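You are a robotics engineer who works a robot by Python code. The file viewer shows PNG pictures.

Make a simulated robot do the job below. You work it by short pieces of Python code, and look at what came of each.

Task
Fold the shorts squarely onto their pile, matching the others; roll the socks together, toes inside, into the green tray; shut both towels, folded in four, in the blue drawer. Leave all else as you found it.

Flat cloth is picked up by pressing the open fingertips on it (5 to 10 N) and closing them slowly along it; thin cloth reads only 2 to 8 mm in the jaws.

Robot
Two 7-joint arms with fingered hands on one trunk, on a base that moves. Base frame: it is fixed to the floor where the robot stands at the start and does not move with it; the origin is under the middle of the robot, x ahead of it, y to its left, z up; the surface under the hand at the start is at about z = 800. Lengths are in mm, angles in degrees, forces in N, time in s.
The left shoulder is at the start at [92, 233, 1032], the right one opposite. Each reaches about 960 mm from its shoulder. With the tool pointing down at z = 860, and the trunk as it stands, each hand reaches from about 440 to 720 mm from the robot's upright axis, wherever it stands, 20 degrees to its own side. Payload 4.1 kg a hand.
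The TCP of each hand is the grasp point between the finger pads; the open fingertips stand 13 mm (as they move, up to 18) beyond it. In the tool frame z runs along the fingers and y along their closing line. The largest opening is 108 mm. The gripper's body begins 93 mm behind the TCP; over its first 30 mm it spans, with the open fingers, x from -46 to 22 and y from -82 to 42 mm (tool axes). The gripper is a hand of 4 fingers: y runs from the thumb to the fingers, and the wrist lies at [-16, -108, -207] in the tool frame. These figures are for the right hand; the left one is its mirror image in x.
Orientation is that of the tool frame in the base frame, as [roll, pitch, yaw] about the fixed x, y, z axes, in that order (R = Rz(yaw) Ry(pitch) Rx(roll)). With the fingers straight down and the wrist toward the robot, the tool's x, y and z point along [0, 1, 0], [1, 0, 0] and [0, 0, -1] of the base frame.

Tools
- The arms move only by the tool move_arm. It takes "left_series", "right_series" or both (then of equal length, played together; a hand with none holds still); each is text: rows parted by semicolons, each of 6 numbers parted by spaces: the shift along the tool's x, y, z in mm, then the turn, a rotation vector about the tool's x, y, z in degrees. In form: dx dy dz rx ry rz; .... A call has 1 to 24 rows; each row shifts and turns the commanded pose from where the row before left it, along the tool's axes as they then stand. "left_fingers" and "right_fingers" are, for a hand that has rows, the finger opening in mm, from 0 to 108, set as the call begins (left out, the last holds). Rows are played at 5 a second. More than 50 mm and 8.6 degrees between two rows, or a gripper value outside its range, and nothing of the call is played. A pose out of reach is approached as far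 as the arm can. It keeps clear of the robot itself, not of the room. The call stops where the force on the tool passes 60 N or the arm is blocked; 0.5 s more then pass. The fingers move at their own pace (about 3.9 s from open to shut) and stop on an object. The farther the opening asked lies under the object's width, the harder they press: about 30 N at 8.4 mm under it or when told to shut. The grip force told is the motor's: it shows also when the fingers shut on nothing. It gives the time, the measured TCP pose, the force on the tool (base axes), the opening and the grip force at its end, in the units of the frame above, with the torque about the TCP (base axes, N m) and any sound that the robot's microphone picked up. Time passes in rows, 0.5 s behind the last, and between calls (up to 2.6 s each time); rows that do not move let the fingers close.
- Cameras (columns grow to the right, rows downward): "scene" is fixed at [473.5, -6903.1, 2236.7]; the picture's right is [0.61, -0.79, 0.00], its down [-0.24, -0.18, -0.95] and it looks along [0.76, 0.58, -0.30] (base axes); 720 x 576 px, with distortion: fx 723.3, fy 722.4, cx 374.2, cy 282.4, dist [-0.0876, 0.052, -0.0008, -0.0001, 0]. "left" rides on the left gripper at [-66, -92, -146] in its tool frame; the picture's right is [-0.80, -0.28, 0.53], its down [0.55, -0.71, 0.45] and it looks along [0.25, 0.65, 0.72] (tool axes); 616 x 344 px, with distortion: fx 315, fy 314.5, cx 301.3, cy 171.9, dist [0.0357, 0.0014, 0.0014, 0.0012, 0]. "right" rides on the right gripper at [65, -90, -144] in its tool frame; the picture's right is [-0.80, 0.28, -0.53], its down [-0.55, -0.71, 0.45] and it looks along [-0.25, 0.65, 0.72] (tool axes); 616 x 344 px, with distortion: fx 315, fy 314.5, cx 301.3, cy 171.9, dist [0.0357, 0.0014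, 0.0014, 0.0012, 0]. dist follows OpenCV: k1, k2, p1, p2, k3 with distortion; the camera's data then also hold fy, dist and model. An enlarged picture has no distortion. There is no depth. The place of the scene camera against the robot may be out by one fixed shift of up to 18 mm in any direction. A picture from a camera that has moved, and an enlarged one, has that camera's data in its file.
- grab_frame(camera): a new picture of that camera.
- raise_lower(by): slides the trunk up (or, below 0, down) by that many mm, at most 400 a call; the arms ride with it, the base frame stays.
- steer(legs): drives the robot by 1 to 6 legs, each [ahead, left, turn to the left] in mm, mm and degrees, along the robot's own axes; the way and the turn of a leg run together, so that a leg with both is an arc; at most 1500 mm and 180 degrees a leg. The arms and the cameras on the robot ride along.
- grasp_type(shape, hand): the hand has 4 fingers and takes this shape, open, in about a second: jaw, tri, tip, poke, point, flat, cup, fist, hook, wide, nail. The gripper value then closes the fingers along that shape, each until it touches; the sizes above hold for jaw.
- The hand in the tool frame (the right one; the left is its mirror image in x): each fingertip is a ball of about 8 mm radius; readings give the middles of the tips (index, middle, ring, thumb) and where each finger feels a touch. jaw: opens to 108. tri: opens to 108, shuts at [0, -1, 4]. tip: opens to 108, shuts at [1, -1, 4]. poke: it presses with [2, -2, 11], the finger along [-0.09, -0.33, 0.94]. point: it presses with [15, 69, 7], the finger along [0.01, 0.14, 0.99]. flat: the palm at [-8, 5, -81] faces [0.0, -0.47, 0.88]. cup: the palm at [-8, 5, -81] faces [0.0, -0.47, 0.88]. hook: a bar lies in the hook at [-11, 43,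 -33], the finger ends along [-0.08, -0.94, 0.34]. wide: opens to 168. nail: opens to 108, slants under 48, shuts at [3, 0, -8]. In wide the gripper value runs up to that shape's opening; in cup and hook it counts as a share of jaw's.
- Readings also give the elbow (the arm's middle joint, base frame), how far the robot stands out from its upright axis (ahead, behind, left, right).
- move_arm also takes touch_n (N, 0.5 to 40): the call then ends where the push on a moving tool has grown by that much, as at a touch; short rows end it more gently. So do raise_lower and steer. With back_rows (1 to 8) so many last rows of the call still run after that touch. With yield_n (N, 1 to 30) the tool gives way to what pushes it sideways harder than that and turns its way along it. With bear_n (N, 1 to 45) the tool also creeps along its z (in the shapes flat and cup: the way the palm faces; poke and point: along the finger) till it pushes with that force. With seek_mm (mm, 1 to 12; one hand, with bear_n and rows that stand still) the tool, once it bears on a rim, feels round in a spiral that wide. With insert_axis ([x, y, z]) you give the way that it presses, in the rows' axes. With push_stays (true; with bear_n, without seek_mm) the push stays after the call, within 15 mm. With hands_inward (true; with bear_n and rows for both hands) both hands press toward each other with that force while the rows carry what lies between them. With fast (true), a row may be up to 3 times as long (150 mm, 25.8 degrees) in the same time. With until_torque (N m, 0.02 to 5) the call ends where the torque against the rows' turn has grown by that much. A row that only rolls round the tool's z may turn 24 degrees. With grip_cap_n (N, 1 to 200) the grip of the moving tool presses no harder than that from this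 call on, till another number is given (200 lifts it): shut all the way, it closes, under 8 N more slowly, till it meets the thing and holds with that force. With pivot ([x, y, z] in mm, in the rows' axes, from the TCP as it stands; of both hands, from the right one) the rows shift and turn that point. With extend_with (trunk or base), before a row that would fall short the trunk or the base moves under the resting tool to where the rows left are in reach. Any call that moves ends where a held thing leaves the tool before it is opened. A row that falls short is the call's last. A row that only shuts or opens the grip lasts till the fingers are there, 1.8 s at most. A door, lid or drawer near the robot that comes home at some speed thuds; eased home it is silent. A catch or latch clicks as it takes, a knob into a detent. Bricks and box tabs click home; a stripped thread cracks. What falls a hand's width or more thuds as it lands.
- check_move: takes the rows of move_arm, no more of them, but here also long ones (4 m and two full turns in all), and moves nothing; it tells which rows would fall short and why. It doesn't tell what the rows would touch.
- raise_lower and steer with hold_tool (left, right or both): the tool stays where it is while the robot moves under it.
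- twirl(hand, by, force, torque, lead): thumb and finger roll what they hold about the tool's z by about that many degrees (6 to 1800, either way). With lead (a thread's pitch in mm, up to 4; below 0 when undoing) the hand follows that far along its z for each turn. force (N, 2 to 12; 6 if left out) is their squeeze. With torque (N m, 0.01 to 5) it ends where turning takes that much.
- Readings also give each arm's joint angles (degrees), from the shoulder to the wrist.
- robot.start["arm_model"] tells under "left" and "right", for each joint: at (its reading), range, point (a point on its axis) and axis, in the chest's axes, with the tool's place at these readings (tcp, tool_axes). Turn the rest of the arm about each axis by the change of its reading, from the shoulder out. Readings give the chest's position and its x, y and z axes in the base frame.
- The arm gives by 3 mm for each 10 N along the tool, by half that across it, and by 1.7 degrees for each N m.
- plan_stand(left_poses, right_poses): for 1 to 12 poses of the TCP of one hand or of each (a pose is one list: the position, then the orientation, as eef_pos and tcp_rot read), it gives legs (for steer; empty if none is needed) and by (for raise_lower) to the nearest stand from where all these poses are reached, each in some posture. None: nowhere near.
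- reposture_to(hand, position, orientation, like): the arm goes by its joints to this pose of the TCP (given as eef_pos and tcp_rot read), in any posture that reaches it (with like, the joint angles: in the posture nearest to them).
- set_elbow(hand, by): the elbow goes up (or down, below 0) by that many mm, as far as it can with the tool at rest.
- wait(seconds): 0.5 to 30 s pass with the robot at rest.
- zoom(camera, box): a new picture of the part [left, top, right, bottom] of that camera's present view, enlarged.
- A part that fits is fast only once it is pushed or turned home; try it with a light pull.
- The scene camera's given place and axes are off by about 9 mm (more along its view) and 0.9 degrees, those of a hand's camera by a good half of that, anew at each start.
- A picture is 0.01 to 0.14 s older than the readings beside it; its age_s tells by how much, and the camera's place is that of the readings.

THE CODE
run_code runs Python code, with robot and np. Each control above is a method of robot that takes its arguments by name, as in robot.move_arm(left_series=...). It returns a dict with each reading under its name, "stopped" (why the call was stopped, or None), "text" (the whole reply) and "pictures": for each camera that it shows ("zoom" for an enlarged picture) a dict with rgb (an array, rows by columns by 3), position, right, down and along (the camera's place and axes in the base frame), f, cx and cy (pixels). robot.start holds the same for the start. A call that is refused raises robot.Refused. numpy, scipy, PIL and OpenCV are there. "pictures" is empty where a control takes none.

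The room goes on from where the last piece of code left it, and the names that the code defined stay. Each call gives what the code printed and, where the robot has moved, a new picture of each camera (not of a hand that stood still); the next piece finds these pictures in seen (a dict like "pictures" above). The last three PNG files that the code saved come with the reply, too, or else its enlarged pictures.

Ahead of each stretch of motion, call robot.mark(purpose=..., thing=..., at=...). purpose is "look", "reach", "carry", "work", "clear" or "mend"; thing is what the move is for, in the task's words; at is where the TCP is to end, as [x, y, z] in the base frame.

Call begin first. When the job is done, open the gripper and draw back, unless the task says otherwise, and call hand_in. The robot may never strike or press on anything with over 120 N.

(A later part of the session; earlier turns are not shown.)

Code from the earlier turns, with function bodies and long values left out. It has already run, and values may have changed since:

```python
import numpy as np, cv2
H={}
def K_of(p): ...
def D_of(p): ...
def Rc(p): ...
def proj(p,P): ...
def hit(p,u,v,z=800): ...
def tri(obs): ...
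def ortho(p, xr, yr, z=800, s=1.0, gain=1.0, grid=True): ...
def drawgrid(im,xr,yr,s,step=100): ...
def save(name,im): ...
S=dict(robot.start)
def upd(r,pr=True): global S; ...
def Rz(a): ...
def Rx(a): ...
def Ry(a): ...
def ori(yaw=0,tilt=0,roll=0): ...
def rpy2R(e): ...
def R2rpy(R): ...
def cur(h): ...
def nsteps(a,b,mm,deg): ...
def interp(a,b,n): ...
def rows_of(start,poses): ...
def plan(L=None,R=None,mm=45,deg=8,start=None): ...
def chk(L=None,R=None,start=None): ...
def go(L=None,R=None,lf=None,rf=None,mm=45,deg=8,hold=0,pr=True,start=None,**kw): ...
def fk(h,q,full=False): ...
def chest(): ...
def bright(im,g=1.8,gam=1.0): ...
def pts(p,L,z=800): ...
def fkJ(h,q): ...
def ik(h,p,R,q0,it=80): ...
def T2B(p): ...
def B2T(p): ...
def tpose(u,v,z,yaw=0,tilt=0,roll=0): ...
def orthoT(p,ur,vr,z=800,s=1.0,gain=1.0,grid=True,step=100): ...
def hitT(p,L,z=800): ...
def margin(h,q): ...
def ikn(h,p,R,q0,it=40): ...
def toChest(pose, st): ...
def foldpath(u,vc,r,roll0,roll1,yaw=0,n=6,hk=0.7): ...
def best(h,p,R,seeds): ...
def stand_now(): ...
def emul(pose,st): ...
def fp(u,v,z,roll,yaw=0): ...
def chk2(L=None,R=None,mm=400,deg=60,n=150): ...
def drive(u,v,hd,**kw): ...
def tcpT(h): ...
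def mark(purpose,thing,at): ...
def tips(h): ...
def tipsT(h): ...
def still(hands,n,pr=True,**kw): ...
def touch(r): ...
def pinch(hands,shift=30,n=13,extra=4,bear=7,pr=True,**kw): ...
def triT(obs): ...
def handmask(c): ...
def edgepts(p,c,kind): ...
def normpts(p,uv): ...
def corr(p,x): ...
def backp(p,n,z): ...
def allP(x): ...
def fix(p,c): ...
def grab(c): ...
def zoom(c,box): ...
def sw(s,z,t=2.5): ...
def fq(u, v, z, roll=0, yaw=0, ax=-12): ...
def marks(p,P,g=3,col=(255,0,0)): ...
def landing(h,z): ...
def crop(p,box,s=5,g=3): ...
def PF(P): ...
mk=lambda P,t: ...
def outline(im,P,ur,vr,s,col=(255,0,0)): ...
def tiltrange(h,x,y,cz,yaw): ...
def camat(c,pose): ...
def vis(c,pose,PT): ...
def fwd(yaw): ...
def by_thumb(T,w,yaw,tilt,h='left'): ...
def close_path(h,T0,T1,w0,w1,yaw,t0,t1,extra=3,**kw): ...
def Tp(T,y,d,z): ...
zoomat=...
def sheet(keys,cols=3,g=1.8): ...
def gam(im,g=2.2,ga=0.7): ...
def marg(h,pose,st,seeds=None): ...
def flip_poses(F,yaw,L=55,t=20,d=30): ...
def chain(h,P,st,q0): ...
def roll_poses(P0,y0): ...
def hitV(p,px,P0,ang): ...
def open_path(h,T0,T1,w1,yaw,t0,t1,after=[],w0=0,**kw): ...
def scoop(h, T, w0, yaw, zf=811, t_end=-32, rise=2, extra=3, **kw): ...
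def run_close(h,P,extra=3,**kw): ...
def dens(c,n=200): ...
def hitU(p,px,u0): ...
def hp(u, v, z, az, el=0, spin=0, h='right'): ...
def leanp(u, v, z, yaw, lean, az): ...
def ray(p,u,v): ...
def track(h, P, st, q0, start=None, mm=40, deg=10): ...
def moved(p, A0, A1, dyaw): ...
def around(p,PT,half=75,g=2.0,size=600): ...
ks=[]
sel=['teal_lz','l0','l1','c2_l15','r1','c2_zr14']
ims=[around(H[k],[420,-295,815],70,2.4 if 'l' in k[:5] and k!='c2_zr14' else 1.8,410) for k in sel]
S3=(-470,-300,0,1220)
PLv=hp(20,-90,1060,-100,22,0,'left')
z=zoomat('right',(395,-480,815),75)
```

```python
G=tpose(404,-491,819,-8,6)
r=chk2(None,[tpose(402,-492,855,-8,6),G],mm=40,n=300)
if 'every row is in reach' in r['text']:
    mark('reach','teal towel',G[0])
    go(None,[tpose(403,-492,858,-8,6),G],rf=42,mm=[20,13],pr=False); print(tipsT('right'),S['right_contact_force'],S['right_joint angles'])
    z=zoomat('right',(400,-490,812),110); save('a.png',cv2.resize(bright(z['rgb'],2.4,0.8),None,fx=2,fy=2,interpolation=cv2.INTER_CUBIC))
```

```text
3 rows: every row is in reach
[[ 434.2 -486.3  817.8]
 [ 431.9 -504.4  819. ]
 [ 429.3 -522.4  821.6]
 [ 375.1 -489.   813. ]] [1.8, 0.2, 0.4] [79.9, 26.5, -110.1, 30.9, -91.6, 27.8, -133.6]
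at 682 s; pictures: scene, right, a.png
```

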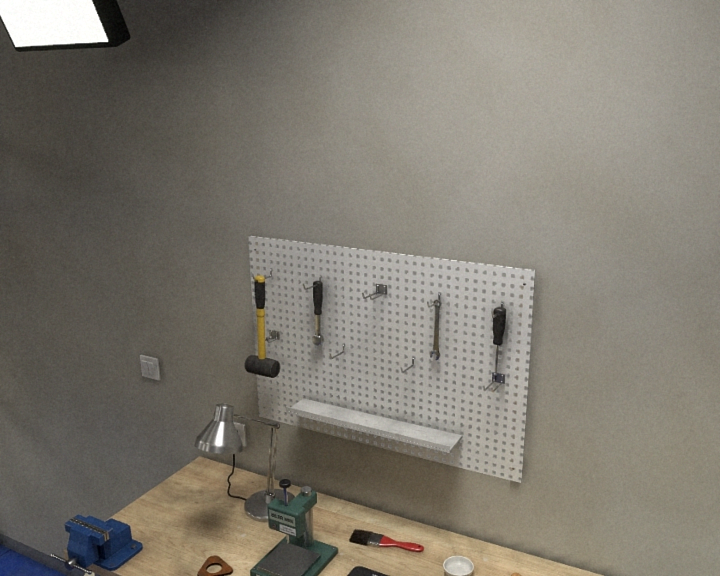

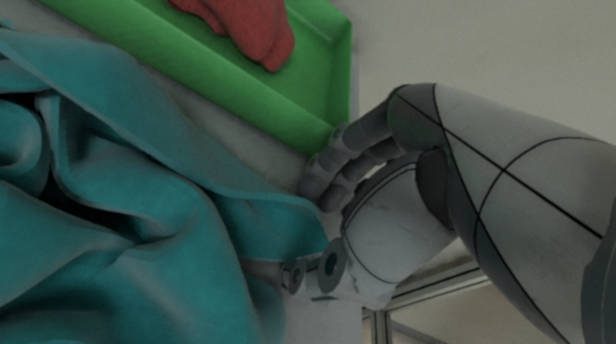

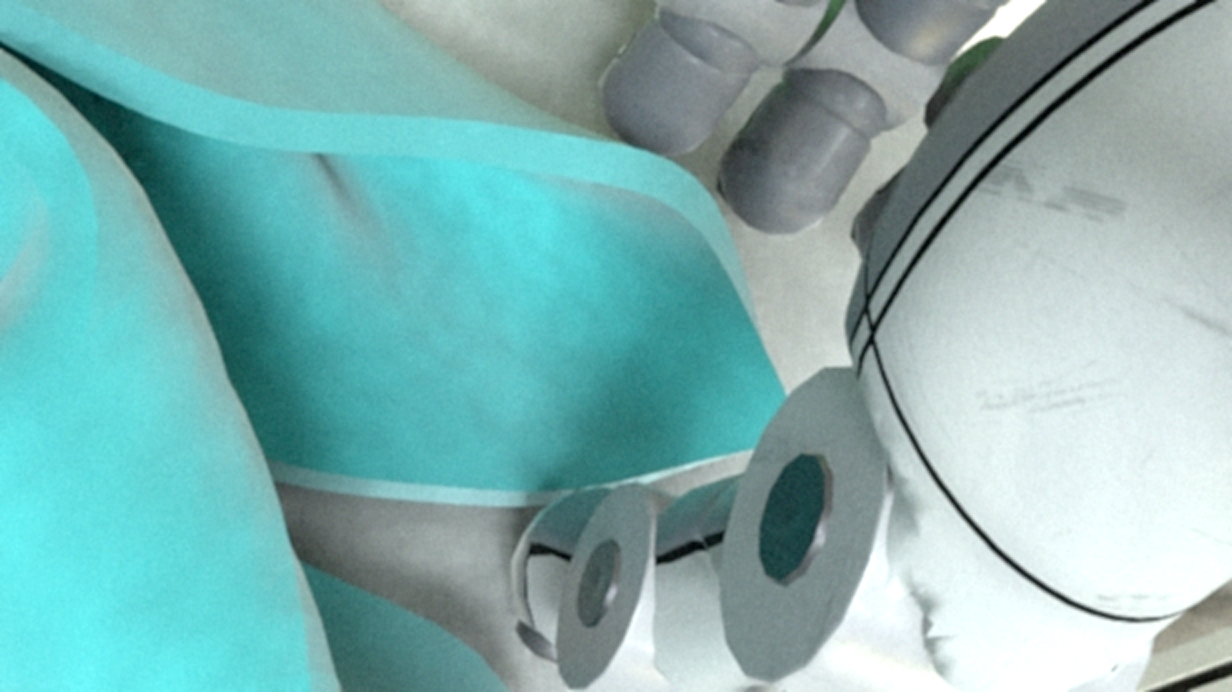

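```python
import inspect
print(tcpT('right'),tcpT('left'))
print(tipsT('right'))
```

```text
[ 404.6 -490.8  819.6] [  20.2  -88.8 1059.4]
[[ 434.2 -486.3  817.8]
 [ 431.9 -504.4  819. ]
 [ 429.3 -522.4  821.6]
 [ 375.1 -489.   813. ]]
at 682 s; pictures: none, as the robot has not moved
```

```python
pr_=grab('right'); pl_=grab('left')
z1=zoomat('right',[404,-495,812],70); z2=zoomat('left',[404,-495,812],55)
save('a.png',np.vstack([np.hstack([bright(pr_['rgb'],1.6),bright(pl_['rgb'],1.6)]),np.hstack([cv2.resize(bright(z1['rgb'],1.6),(616,344)),cv2.resize(bright(z2['rgb'],1.6),(616,344))])]))
save('b.png',cv2.resize(bright(z1['rgb'],1.8),None,fx=2,fy=2,interpolation=cv2.INTER_CUBIC))
print(S.keys())
for k in S:
    if 'force' in k or 'touch' in k: print(k,S[k])
```

```text
dict_keys(['stopped', 'text', 'time', 'left_eef_pos', 'left_tcp_rot', 'left_contact_force', 'left_ft_torque', 'left_grip_width', 'left_finger_force', 'left_shape', 'left_fingertips', 'left_joint angles', 'left_elbow', 'right_eef_pos', 'right_tcp_rot', 'right_contact_force', 'right_ft_torque', 'right_grip_width', 'right_finger_force', 'right_shape', 'right_fingertips', 'right_joint angles', 'right_elbow', 'trunk travel left (down, up)', 'robot x, y, heading', 'stands out', 'chest position', 'chest axes', 'pictures', 'arm_model', "left joints allow a turn about the tool's z of", "right joints allow a turn about the tool's z of", 'left_mean force', 'right_mean force', 'left_touch', 'left hand out of reach, approached as far as the arm can'])
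left_contact_force [0.0, 2.2, -0.9]
left_finger_force 0.0
right_contact_force [1.8, 0.2, 0.4]
right_finger_force 0.0
left_mean force [1.35, -0.6, -0.34]
right_mean force [0.58, 1.07, 0.95]
left_touch [[-8.4, 35.6, 13.1], None, None, None]
at 682 s; pictures: a.png, b.png
```

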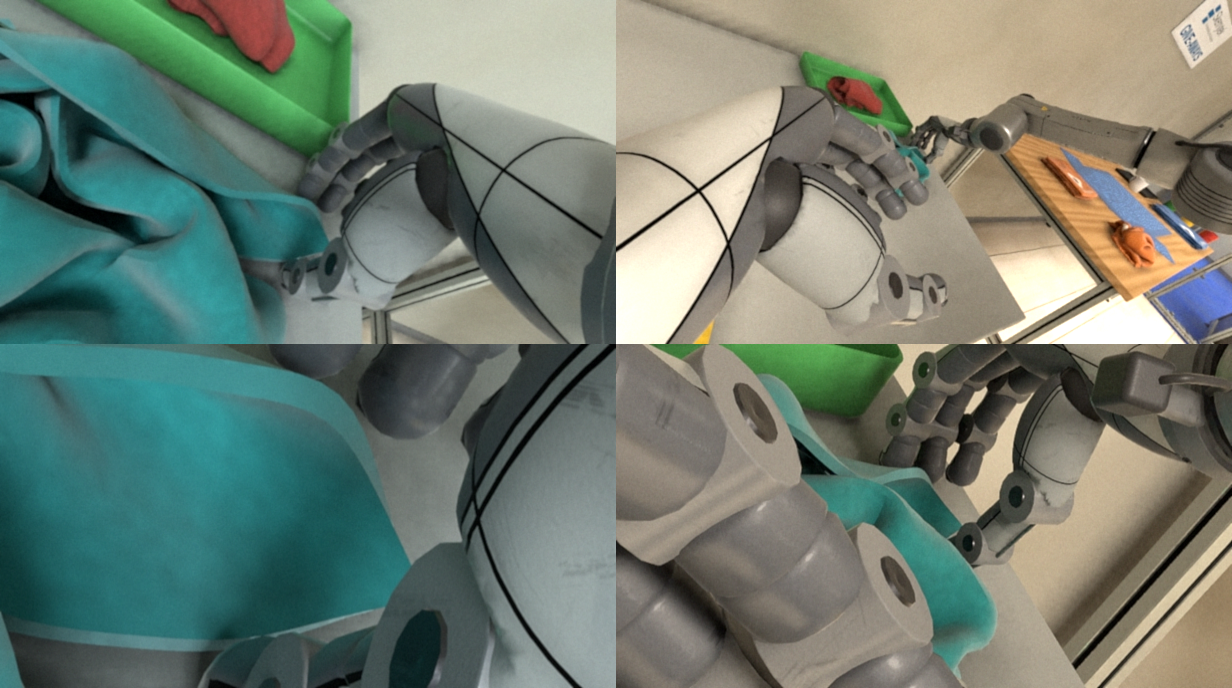

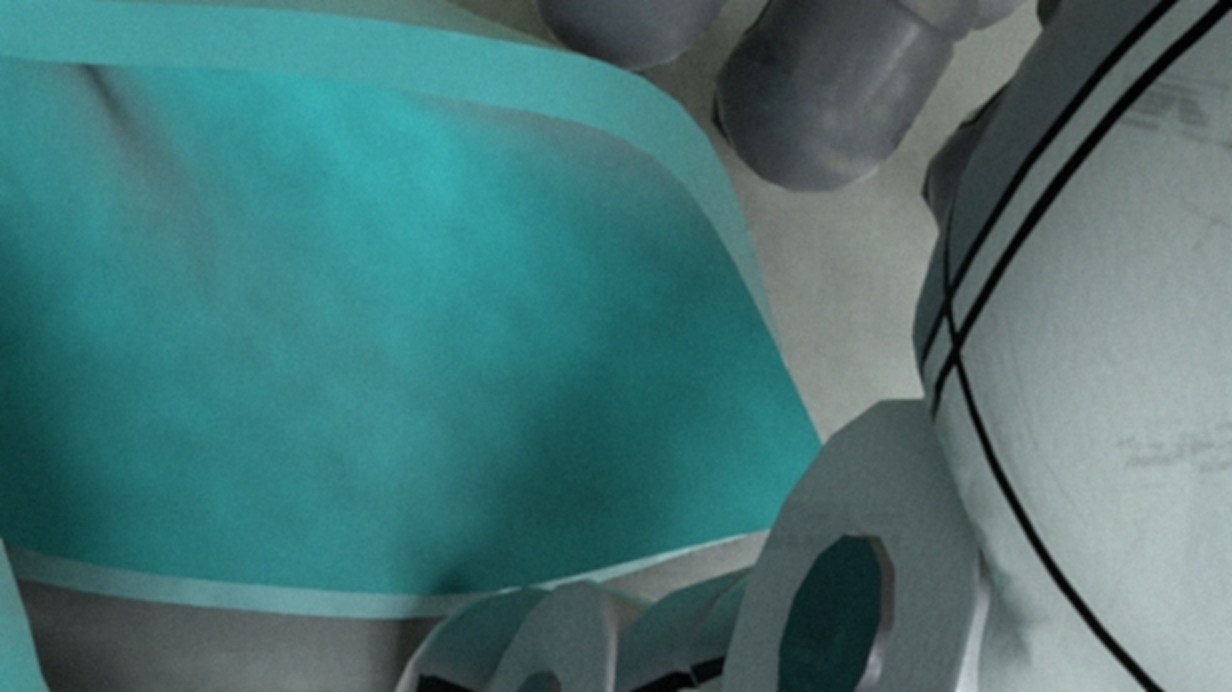

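```python
mark('reach','teal towel',T2B([404,-491,816]))
r=pinch(['right'],shift=0,n=8,extra=4,bear=5)
print(tcpT('right'),tipsT('right'),S['right_grip_width'],S['right_finger_force'])
z1=zoomat('right',[404,-495,812],70); z2=zoomat('left',[404,-495,812],55)
save('a.png',np.hstack([cv2.resize(bright(z1['rgb'],1.6),(616,344)),cv2.resize(bright(z2['rgb'],1.6),(616,344))]))
```

```text
t 686.9 stopped None
  left [222.5, -83.3, 1059.5] [179.7, 68.3, 90.8] F [-0.1, 2.3, -0.7] w 45.1 gf 0.1 J [7.6, 71.8, -20.0, 114.1, -48.7, 31.9, -171.9]
  right [677.1, -404.1, 816.7] [173.9, -0.1, 93.2] F [-0.1, -0.1, 4.9] w 0.0 gf 30.3 J [79.3, 26.0, -109.5, 29.6, -91.0, 27.8, -134.9]
[ 405.  -490.4  816.7] [[ 409.5 -480.   813.1]
 [ 410.4 -497.8  810.8]
 [ 401.1 -517.7  816.7]
 [ 395.7 -488.3  811.6]] 0.0 30.3
at 687 s; pictures: scene, right, a.png
```

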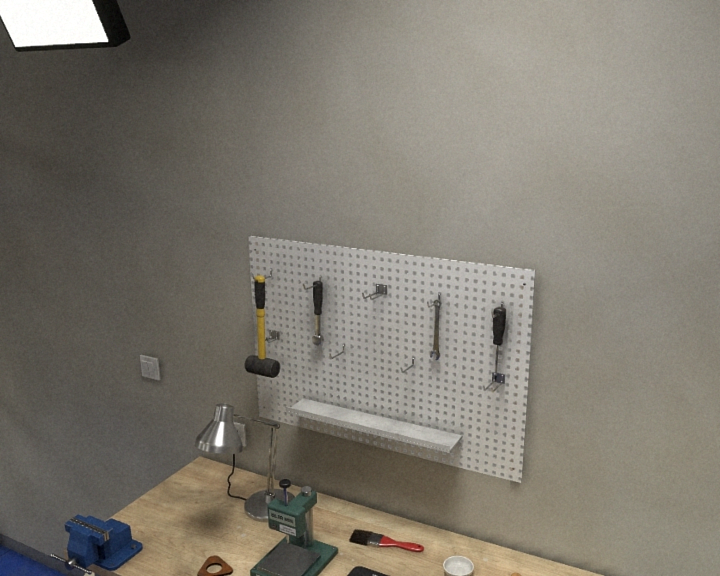

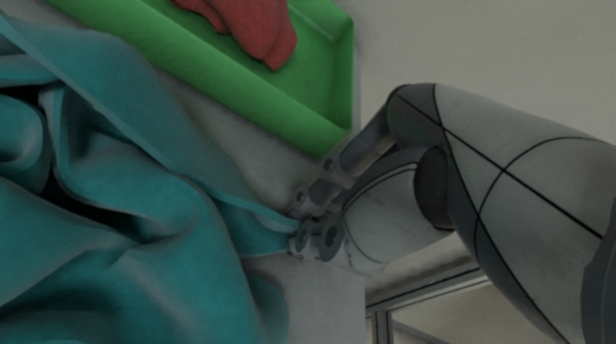

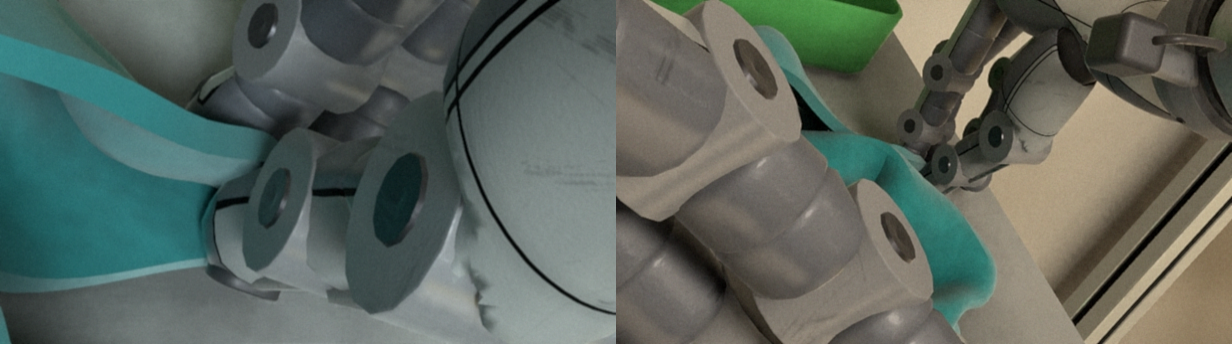

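```python
W=[tpose(398,-484,850,-8,7),tpose(365,-450,960,-8,11),tpose(290,-400,1100,-8,17),tpose(150,-380,1340,-8,24)]
chk2(R=W)
mark('carry','teal towel',W[1][0])
r=go(R=W[:2],mm=28,deg=6)
z2=zoomat('left',[365,-430,900],90)
save('a.png',np.hstack([bright(grab('right')['rgb'],1.6),cv2.resize(bright(z2['rgb'],1.6),(616,344))]))
```

```text
4 rows: every row is in reach
t 689.6 stopped None
  left [222.9, -83.3, 1059.3] [179.7, 68.3, 90.8] F [0.0, 2.1, -0.8] w 45.1 gf 0.1 J [7.6, 71.9, -19.9, 114.2, -48.7, 31.9, -171.9]
  right [629.3, -372.3, 957.6] [169.1, 0.0, 92.9] F [0.4, 1.1, 1.8] w 0.0 gf 30.1 J [100.7, 35.9, -118.4, 63.1, -109.3, 36.6, -100.4]
at 690 s; pictures: scene, right, a.png
```

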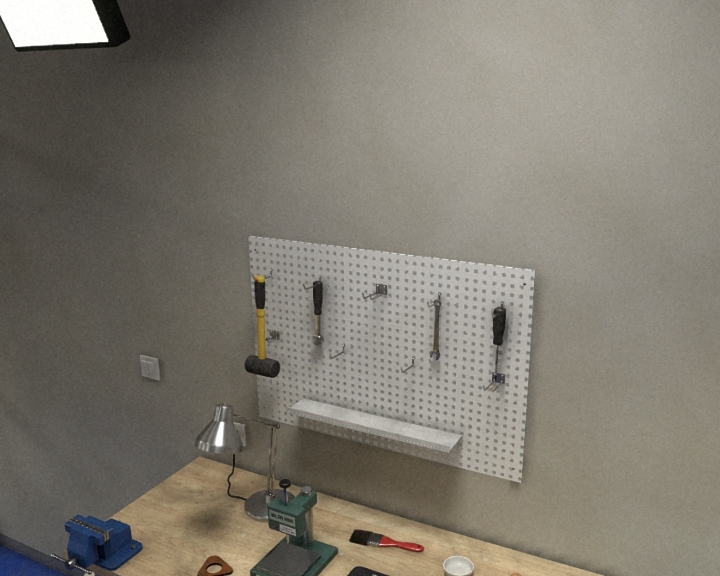

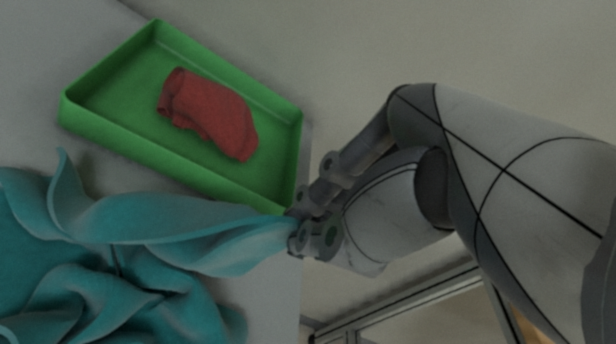

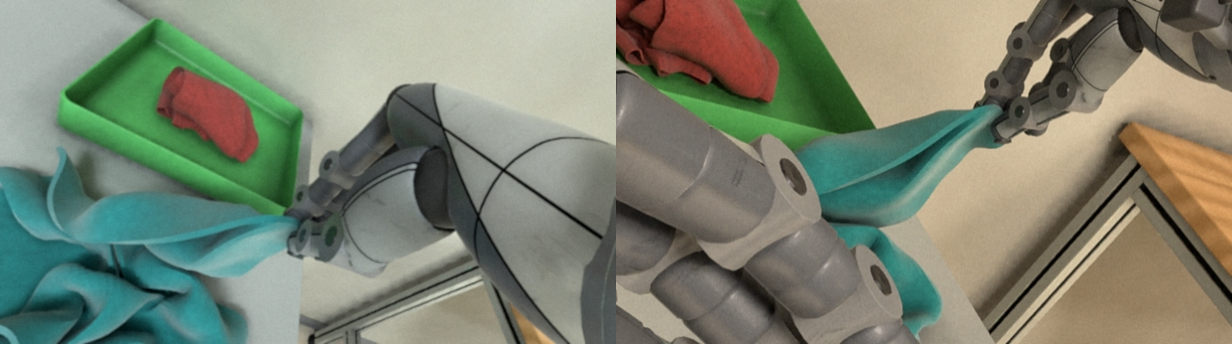

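```python
mark('carry','teal towel',W[3][0])
r=go(R=W[2:],mm=30,deg=6,hold=3)
print(tcpT('right'))
pl=grab('left'); H['t1l']=pl; prr=grab('right'); H['t1r']=prr
save('a.png',np.vstack([cv2.resize(bright(pl['rgb'],1.5),None,fx=2,fy=2,interpolation=cv2.INTER_CUBIC),cv2.resize(bright(prr['rgb'],1.6),None,fx=2,fy=2,interpolation=cv2.INTER_CUBIC)]))
```

```text
t 694.8 stopped None
  left [222.6, -83.1, 1059.4] [179.7, 68.3, 90.8] F [0.4, 2.1, -1.4] w 45.1 gf 0.1 J [7.8, 71.9, -20.1, 114.0, -48.6, 32.0, -171.8]
  right [404.5, -345.0, 1340.1] [156.1, 0.1, 93.3] F [0.2, 1.0, 0.5] w 0.0 gf 29.8 J [146.3, 54.5, -113.3, 102.0, -98.2, 64.2, -94.3]
[ 148.7 -380.4 1340.1]
at 696 s; pictures: scene, right, a.png
```

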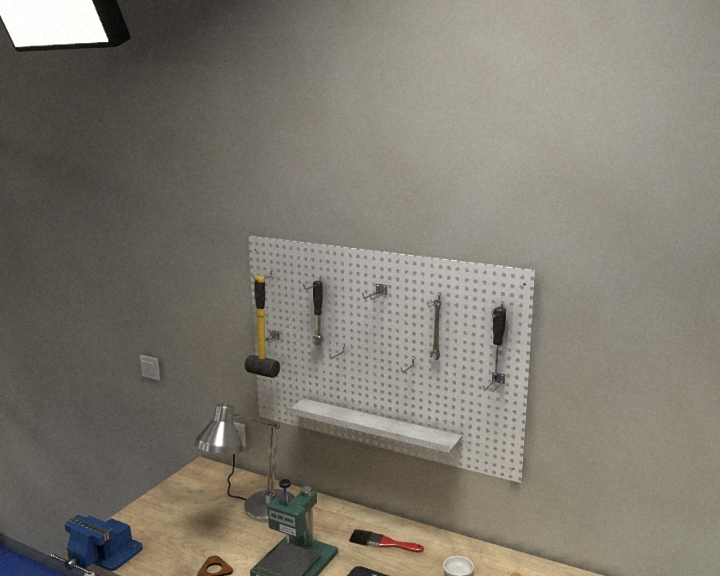

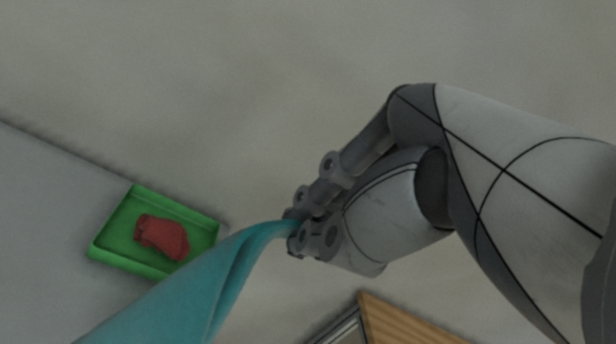

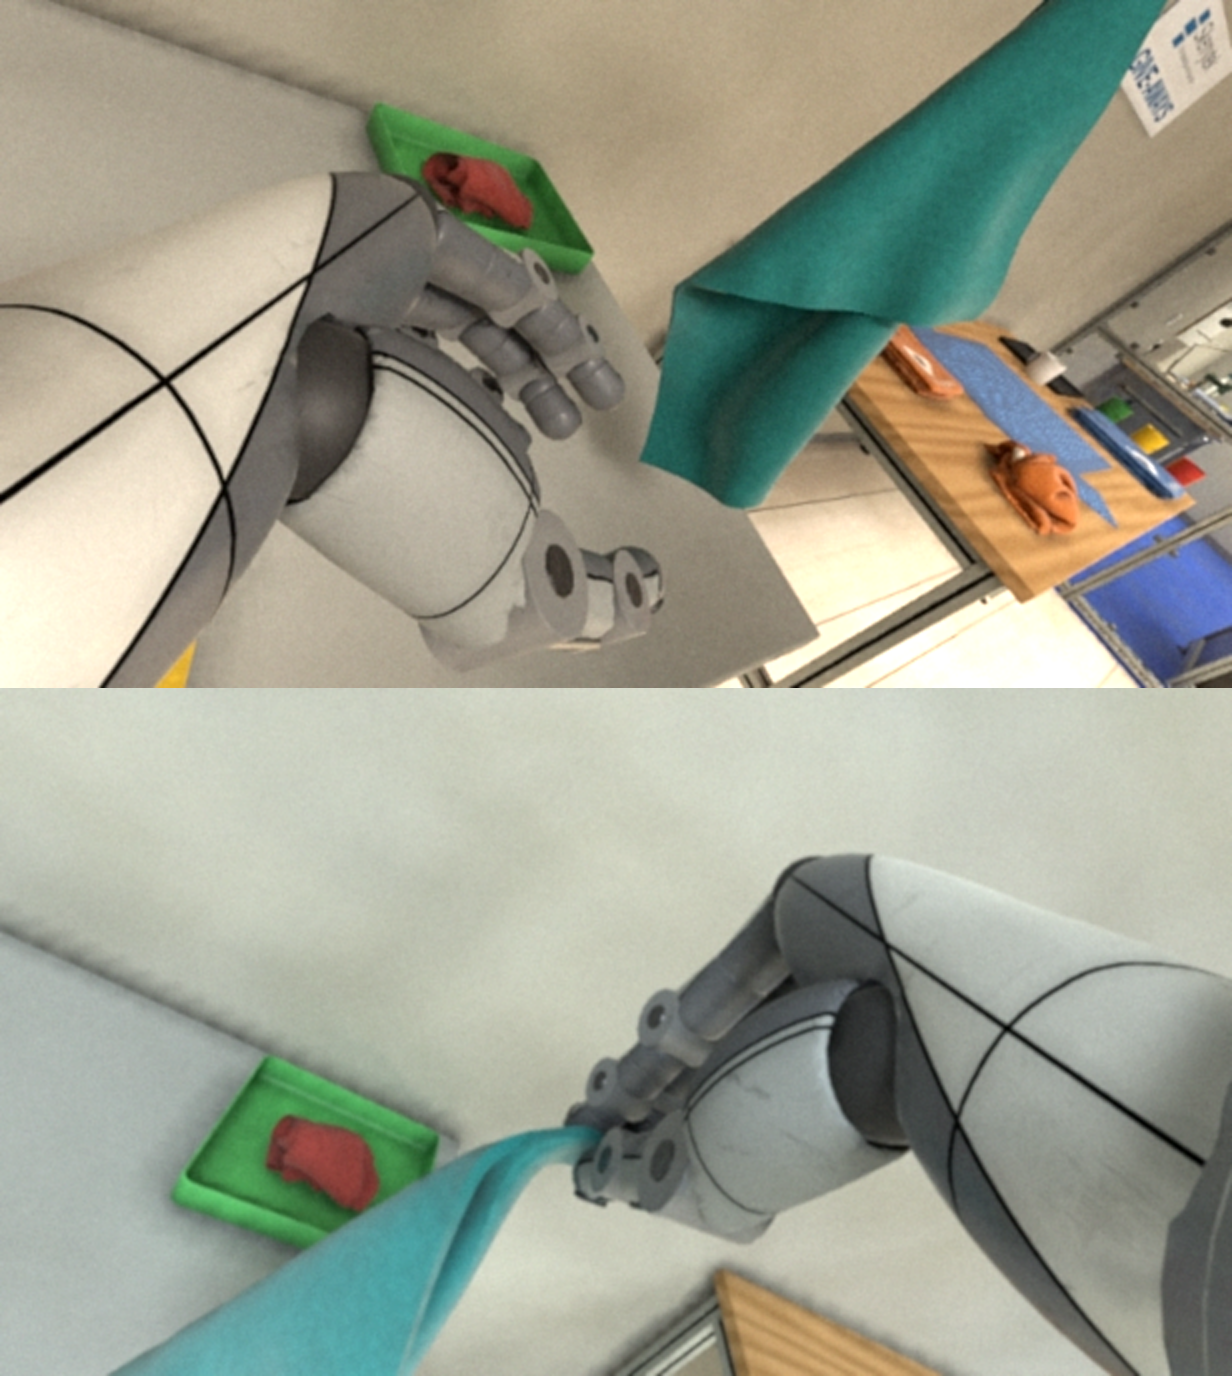

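```python
def upright(p,PT,f=900,w=600,h=1000,gain=1.6):
    o=np.array(p['position'],float); a=T2B(PT)-o; a/=np.linalg.norm(a)
    rt=np.cross(a,[0,0,1.]); rt/=np.linalg.norm(rt); dn=np.cross(a,rt)
    X,Y=np.meshgrid(np.arange(w)-w/2,np.arange(h)-h/2)
    P=o+300*(a[None]+X.reshape(-1,1)/f*rt[None]+Y.reshape(-1,1)/f*dn[None])
    uv=proj(p,P).astype(np.float32)
    im=cv2.remap(p['rgb'],uv[:,0].reshape(X.shape),uv[:,1].reshape(X.shape),cv2.INTER_CUBIC,borderValue=0)
    q=dict(rgb=im,position=o,right=rt,down=dn,along=a,f=f,fy=f,cx=w/2,cy=h/2,dist=[0,0,0,0,0])
    return bright(im,gain),q
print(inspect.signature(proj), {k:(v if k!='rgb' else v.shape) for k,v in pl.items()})
za=zoom('left',[300,60,616,240+0]); zb=zoom('left',[300,110,520,270])
im,q=upright(H['t1l'],[150,-380,1080],f=900,w=600,h=1000)
save('a.png',im)
save('b.png',np.vstack([cv2.resize(bright(zb['rgb'],1.8),(1232,896),interpolation=cv2.INTER_CUBIC)]))
print(B2T(H['t1l']['position']), zb['rgb'].shape)
```

```text
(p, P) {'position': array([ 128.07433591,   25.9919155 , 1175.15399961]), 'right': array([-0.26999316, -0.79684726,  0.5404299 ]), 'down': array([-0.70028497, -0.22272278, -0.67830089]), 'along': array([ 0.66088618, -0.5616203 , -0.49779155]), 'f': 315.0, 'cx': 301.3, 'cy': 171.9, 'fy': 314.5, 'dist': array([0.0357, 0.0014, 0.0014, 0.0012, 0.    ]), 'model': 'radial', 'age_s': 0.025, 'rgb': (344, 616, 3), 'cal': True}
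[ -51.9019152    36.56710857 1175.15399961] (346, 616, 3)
at 698 s; pictures: a.png, b.png
```

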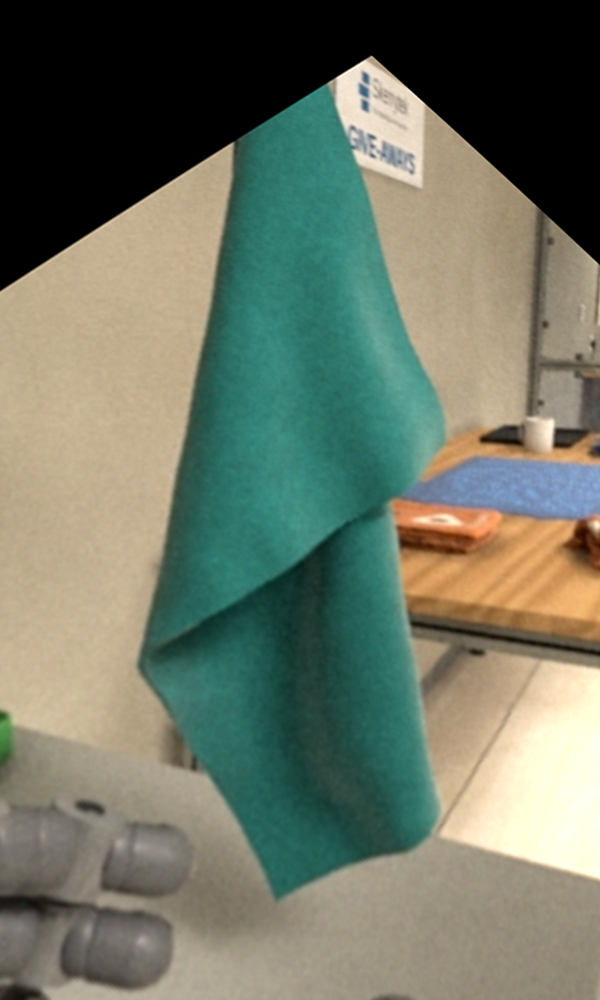

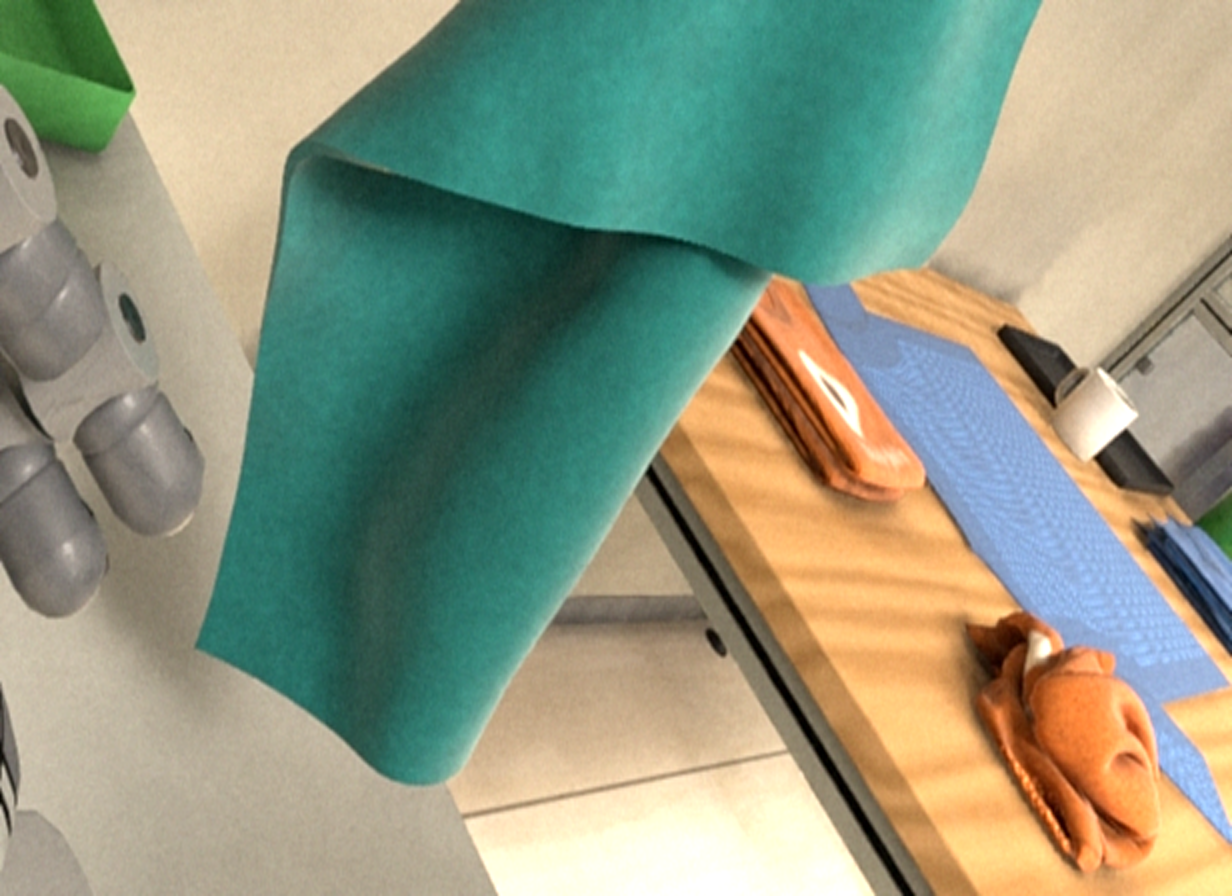

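```python
for yaw in (60,80,100):
    for tilt in (15,25):
        print(yaw,tilt); chk2(R=[tpose(140,-370,1345,yaw,tilt)],mm=45,deg=8)
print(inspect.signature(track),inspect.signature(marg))
print(S["right joints allow a turn about the tool's z of"])
```

```text
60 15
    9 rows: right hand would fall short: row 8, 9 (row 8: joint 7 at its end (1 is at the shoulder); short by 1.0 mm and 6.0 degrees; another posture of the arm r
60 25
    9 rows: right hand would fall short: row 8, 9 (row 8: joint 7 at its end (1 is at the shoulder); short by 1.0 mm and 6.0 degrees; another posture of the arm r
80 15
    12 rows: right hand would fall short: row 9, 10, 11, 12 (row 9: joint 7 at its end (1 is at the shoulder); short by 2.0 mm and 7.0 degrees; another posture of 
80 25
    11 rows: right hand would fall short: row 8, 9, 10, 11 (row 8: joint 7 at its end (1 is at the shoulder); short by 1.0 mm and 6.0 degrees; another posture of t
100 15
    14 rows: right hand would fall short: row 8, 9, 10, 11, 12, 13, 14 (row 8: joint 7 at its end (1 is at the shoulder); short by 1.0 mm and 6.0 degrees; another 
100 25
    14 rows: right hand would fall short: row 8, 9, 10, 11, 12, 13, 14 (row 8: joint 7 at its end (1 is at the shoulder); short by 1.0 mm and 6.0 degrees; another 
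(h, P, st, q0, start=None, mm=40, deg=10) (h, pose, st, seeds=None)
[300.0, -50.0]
at 698 s; pictures: scene
```

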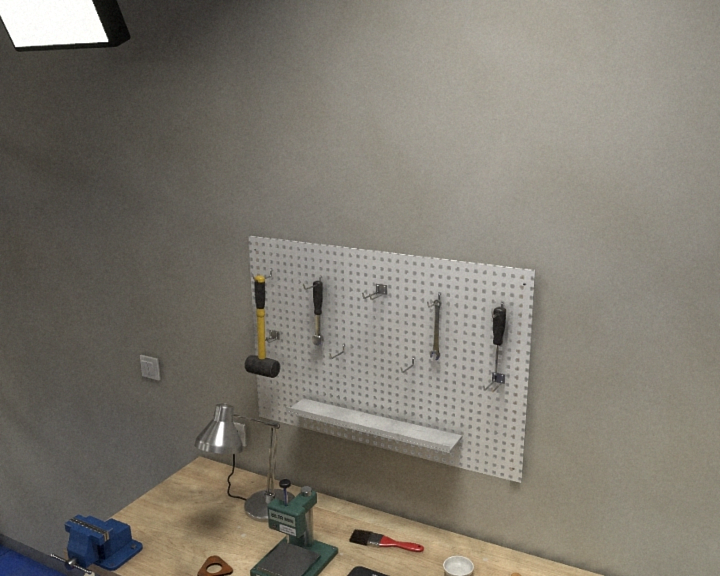

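```python
def ok(L=None,R=None,mm=45,deg=8):
    rows=plan(L,R,mm=mm,deg=deg)
    if len(next(iter(rows.values())))>24: rows=plan(L,R,mm=120,deg=20)
    r=robot.check_move(**{h+'_series':'; '.join(v) for h,v in rows.items()})
    return 'every row is in reach' in r['text']
for (u,v) in ((90,-370),(140,-300),(90,-280)):
    for lean,az in ((24,0),(24,45),(30,90),(40,60)):
        res=[yaw for yaw in (40,50,60,70) if ok(R=[leanp(u,v,1345,yaw,lean,az)])]
        print(u,v,lean,az,res)
```

```text
90 -370 24 0 [40, 50]
90 -370 24 45 [40, 50]
90 -370 30 90 [40, 50]
90 -370 40 60 [40, 50]
140 -300 24 0 [40, 50]
140 -300 24 45 [40, 50]
140 -300 30 90 [40, 50]
140 -300 40 60 [40, 50]
90 -280 24 0 [40, 50, 60]
90 -280 24 45 [40, 50, 60]
90 -280 30 90 [40, 50, 60]
90 -280 40 60 [40, 50, 60]
at 698 s; pictures: scene
```

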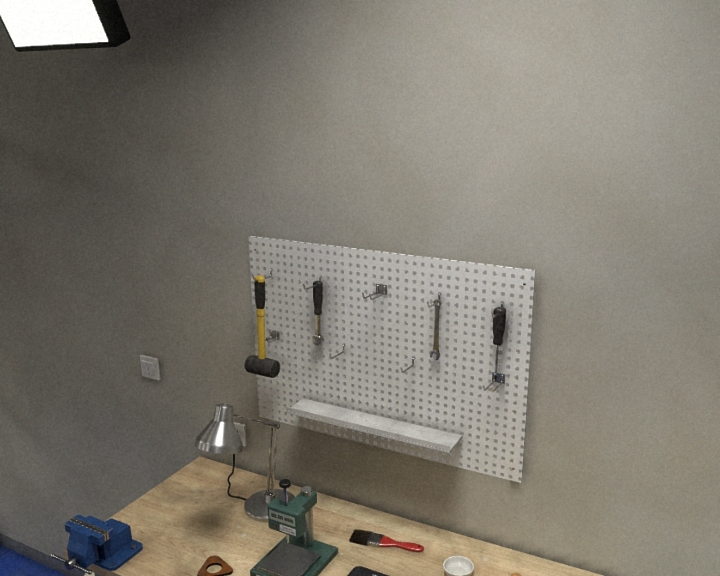

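```python
P1=tpose(80,-350,1345,52,24)
print(ok(R=[P1]))
mark('carry','teal towel',P1[0])
r=go(R=[P1],mm=30,deg=5,hold=8)
print(tcpT('right'))
pl=grab('left'); H['t2l']=pl; prr=grab('right'); H['t2r']=prr
im,q=upright(pl,[80,-350,1080],f=800,w=600,h=1000)
save('a.png',im)
```

```text
True
t 702.7 stopped None
  left [222.8, -83.6, 1059.4] [179.7, 68.3, 90.8] F [0.9, 2.1, -0.7] w 45.1 gf 0.1 J [7.8, 71.9, -20.0, 114.0, -48.6, 32.0, -171.8]
  right [331.9, -328.8, 1344.6] [155.9, -0.2, 152.7] F [0.8, 1.4, 1.6] w 0.0 gf 30.3 J [112.3, 75.0, -80.0, 106.0, -65.9, 38.6, -172.1]
[  80.5 -350.6 1344.6]
at 704 s; pictures: scene, right, a.png
```

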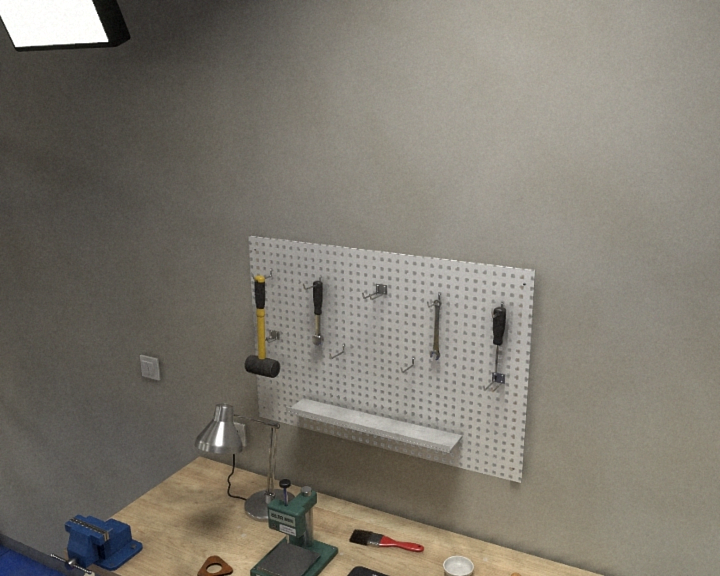

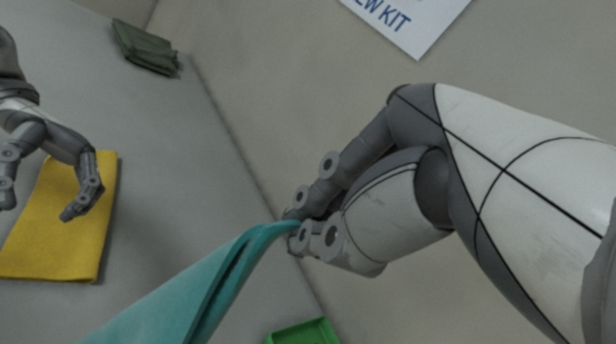

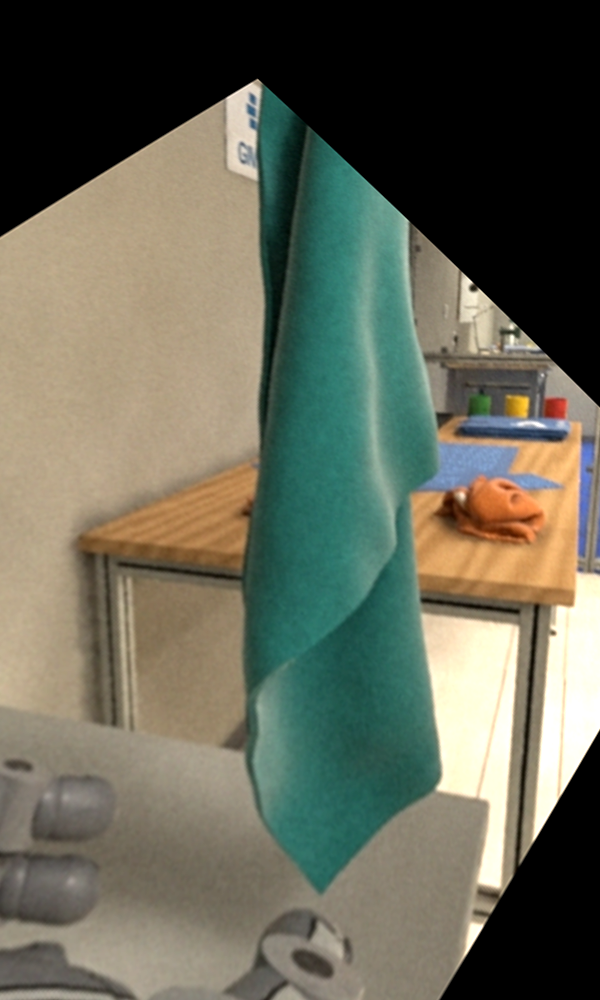

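```python
W=[leanp(95,-360,1345,10,24,20),leanp(120,-370,1345,-40,24,0),leanp(130,-370,1345,-90,25,0),leanp(130,-370,1345,-140,26,0),leanp(130,-370,1345,-190,26,0),leanp(130,-370,1345,-230,26,0),leanp(130,-370,1345,-260,26,0)]
for k in range(4,8):
    rows=plan(None,W[:k],mm=100,deg=16)
    r=robot.check_move(right_series='; '.join(rows['right'][:24])); print(k,len(rows['right']),r['text'][:260].replace('\n',' | '))
```

```text
4 15 every row is in reach | right fingertips at the last pose, as now bent (base frame): [[392.0, -346.0, 1344.0], [379.0, -338.0, 1336.0], [364.0, -320.0, 1337.0], [391.0, -332.0, 1346.0]]
5 19 every row is in reach | right fingertips at the last pose, as now bent (base frame): [[384.0, -348.0, 1340.0], [381.0, -332.0, 1338.0], [383.0, -310.0, 1347.0], [394.0, -339.0, 1346.0]]
6 22 every row is in reach | right fingertips at the last pose, as now bent (base frame): [[379.0, -344.0, 1338.0], [386.0, -329.0, 1340.0], [400.0, -317.0, 1355.0], [391.0, -344.0, 1345.0]]
7 24 every row is in reach | right fingertips at the last pose, as now bent (base frame): [[377.0, -339.0, 1337.0], [390.0, -330.0, 1342.0], [407.0, -329.0, 1357.0], [388.0, -347.0, 1343.0]]
at 704 s; pictures: scene
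```

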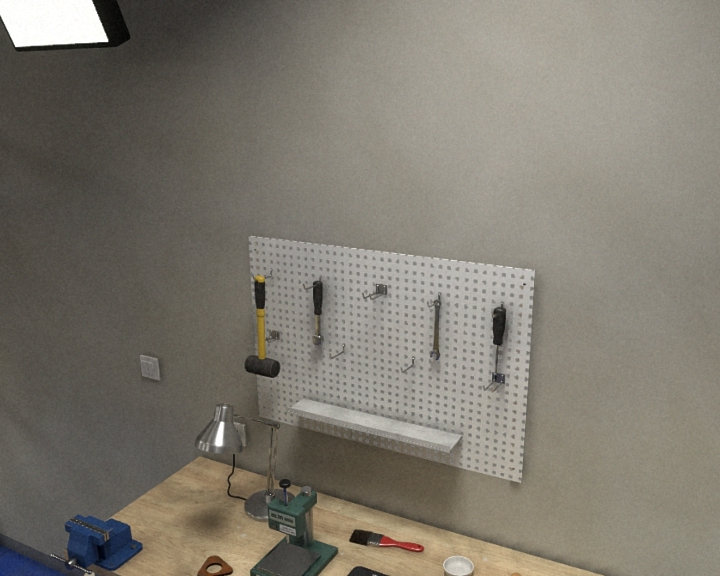

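```python
mark('carry','teal towel',W[3][0])
r=go(R=W[:4],mm=30,deg=8,hold=8)
print(tcpT('right'))
pl=grab('left'); H['t3l']=pl; prr=grab('right'); H['t3r']=prr
im,q=upright(pl,[130,-370,1080],f=900,w=600,h=1000)
save('a.png',im)
```

```text
t 708.1 stopped None
  left [222.9, -83.1, 1059.1] [179.7, 68.3, 90.8] F [0.3, 2.4, -2.5] w 45.1 gf 0.0 J [7.9, 71.9, -20.2, 114.1, -48.7, 31.9, -171.7]
  right [381.9, -337.8, 1344.9] [173.3, -24.2, 27.0] F [0.3, 1.3, 0.8] w 0.0 gf 30.6 J [140.5, 40.5, -105.8, 83.5, -82.7, 102.4, -41.1]
t 712.3 stopped None
  left [222.8, -83.2, 1059.3] [179.7, 68.3, 90.8] F [-0.1, 1.1, -1.9] w 45.1 gf 0.0 J [7.8, 71.9, -20.1, 114.1, -48.7, 31.9, -171.7]
  right [384.5, -337.7, 1345.4] [-159.3, -16.5, -41.8] F [1.3, 1.6, -0.3] w 0.0 gf 30.0 J [137.1, 34.9, -116.2, 60.6, -49.8, 110.8, 2.0]
[ 130.4 -369.4 1345.4]
at 714 s; pictures: scene, right, a.png
```

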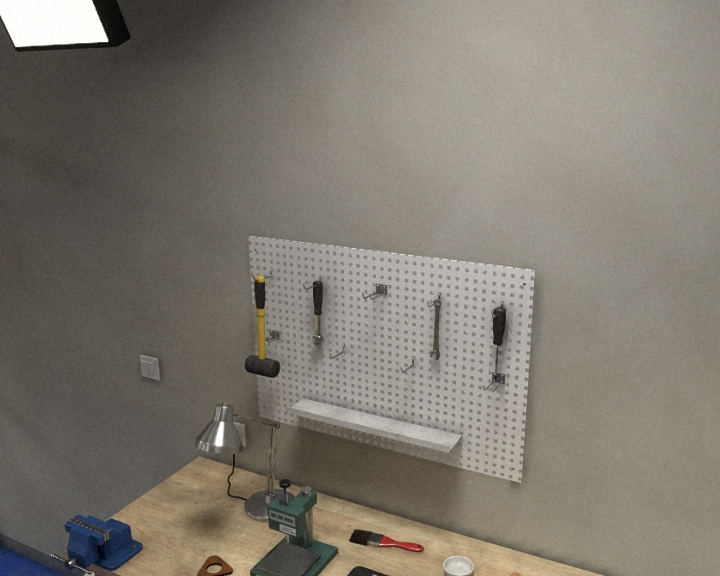

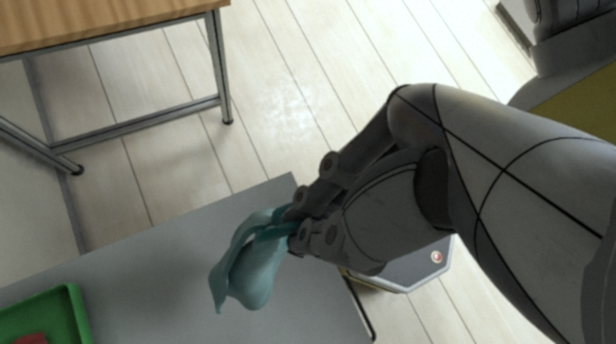

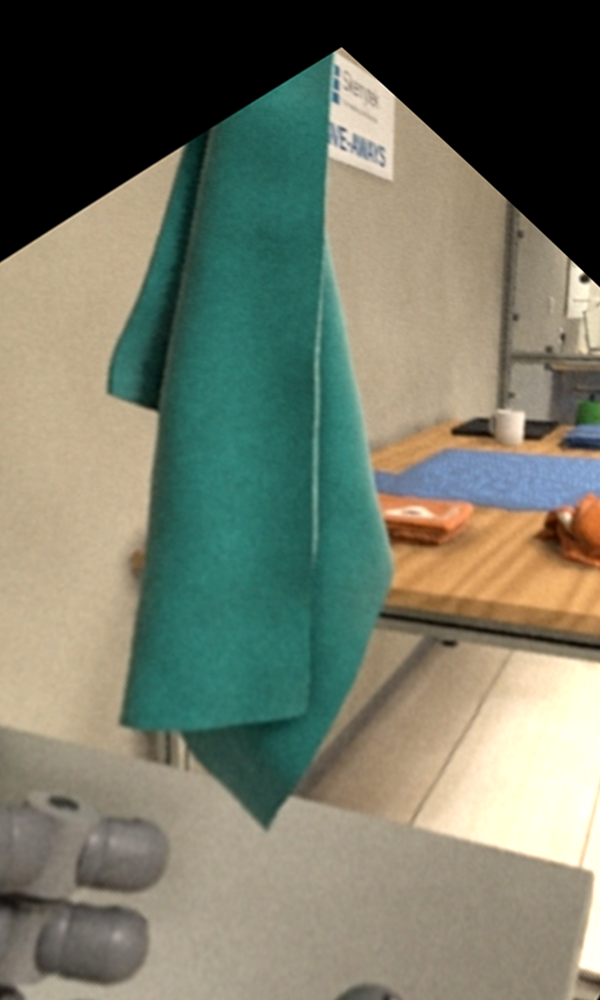

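```python
zr=zoom('right',[170,195,330,320]); zl=zoom('left',[300,130,480,270])
H['t3zr']=zr;H['t3zl']=zl
save('a.png',cv2.resize(bright(zr['rgb'],2.2),None,fx=2,fy=2,interpolation=cv2.INTER_CUBIC))
save('b.png',cv2.resize(bright(zl['rgb'],1.8),None,fx=2,fy=2,interpolation=cv2.INTER_CUBIC))
print(zr['rgb'].shape,zl['rgb'].shape,B2T(zr['position']),B2T(zl['position']))
```

```text
(346, 616, 3) (346, 616, 3) [ 174.90594703 -354.49764673 1535.53925548] [ -52.04122283   36.90009193 1175.15386151]
at 715 s; pictures: a.png, b.png
```

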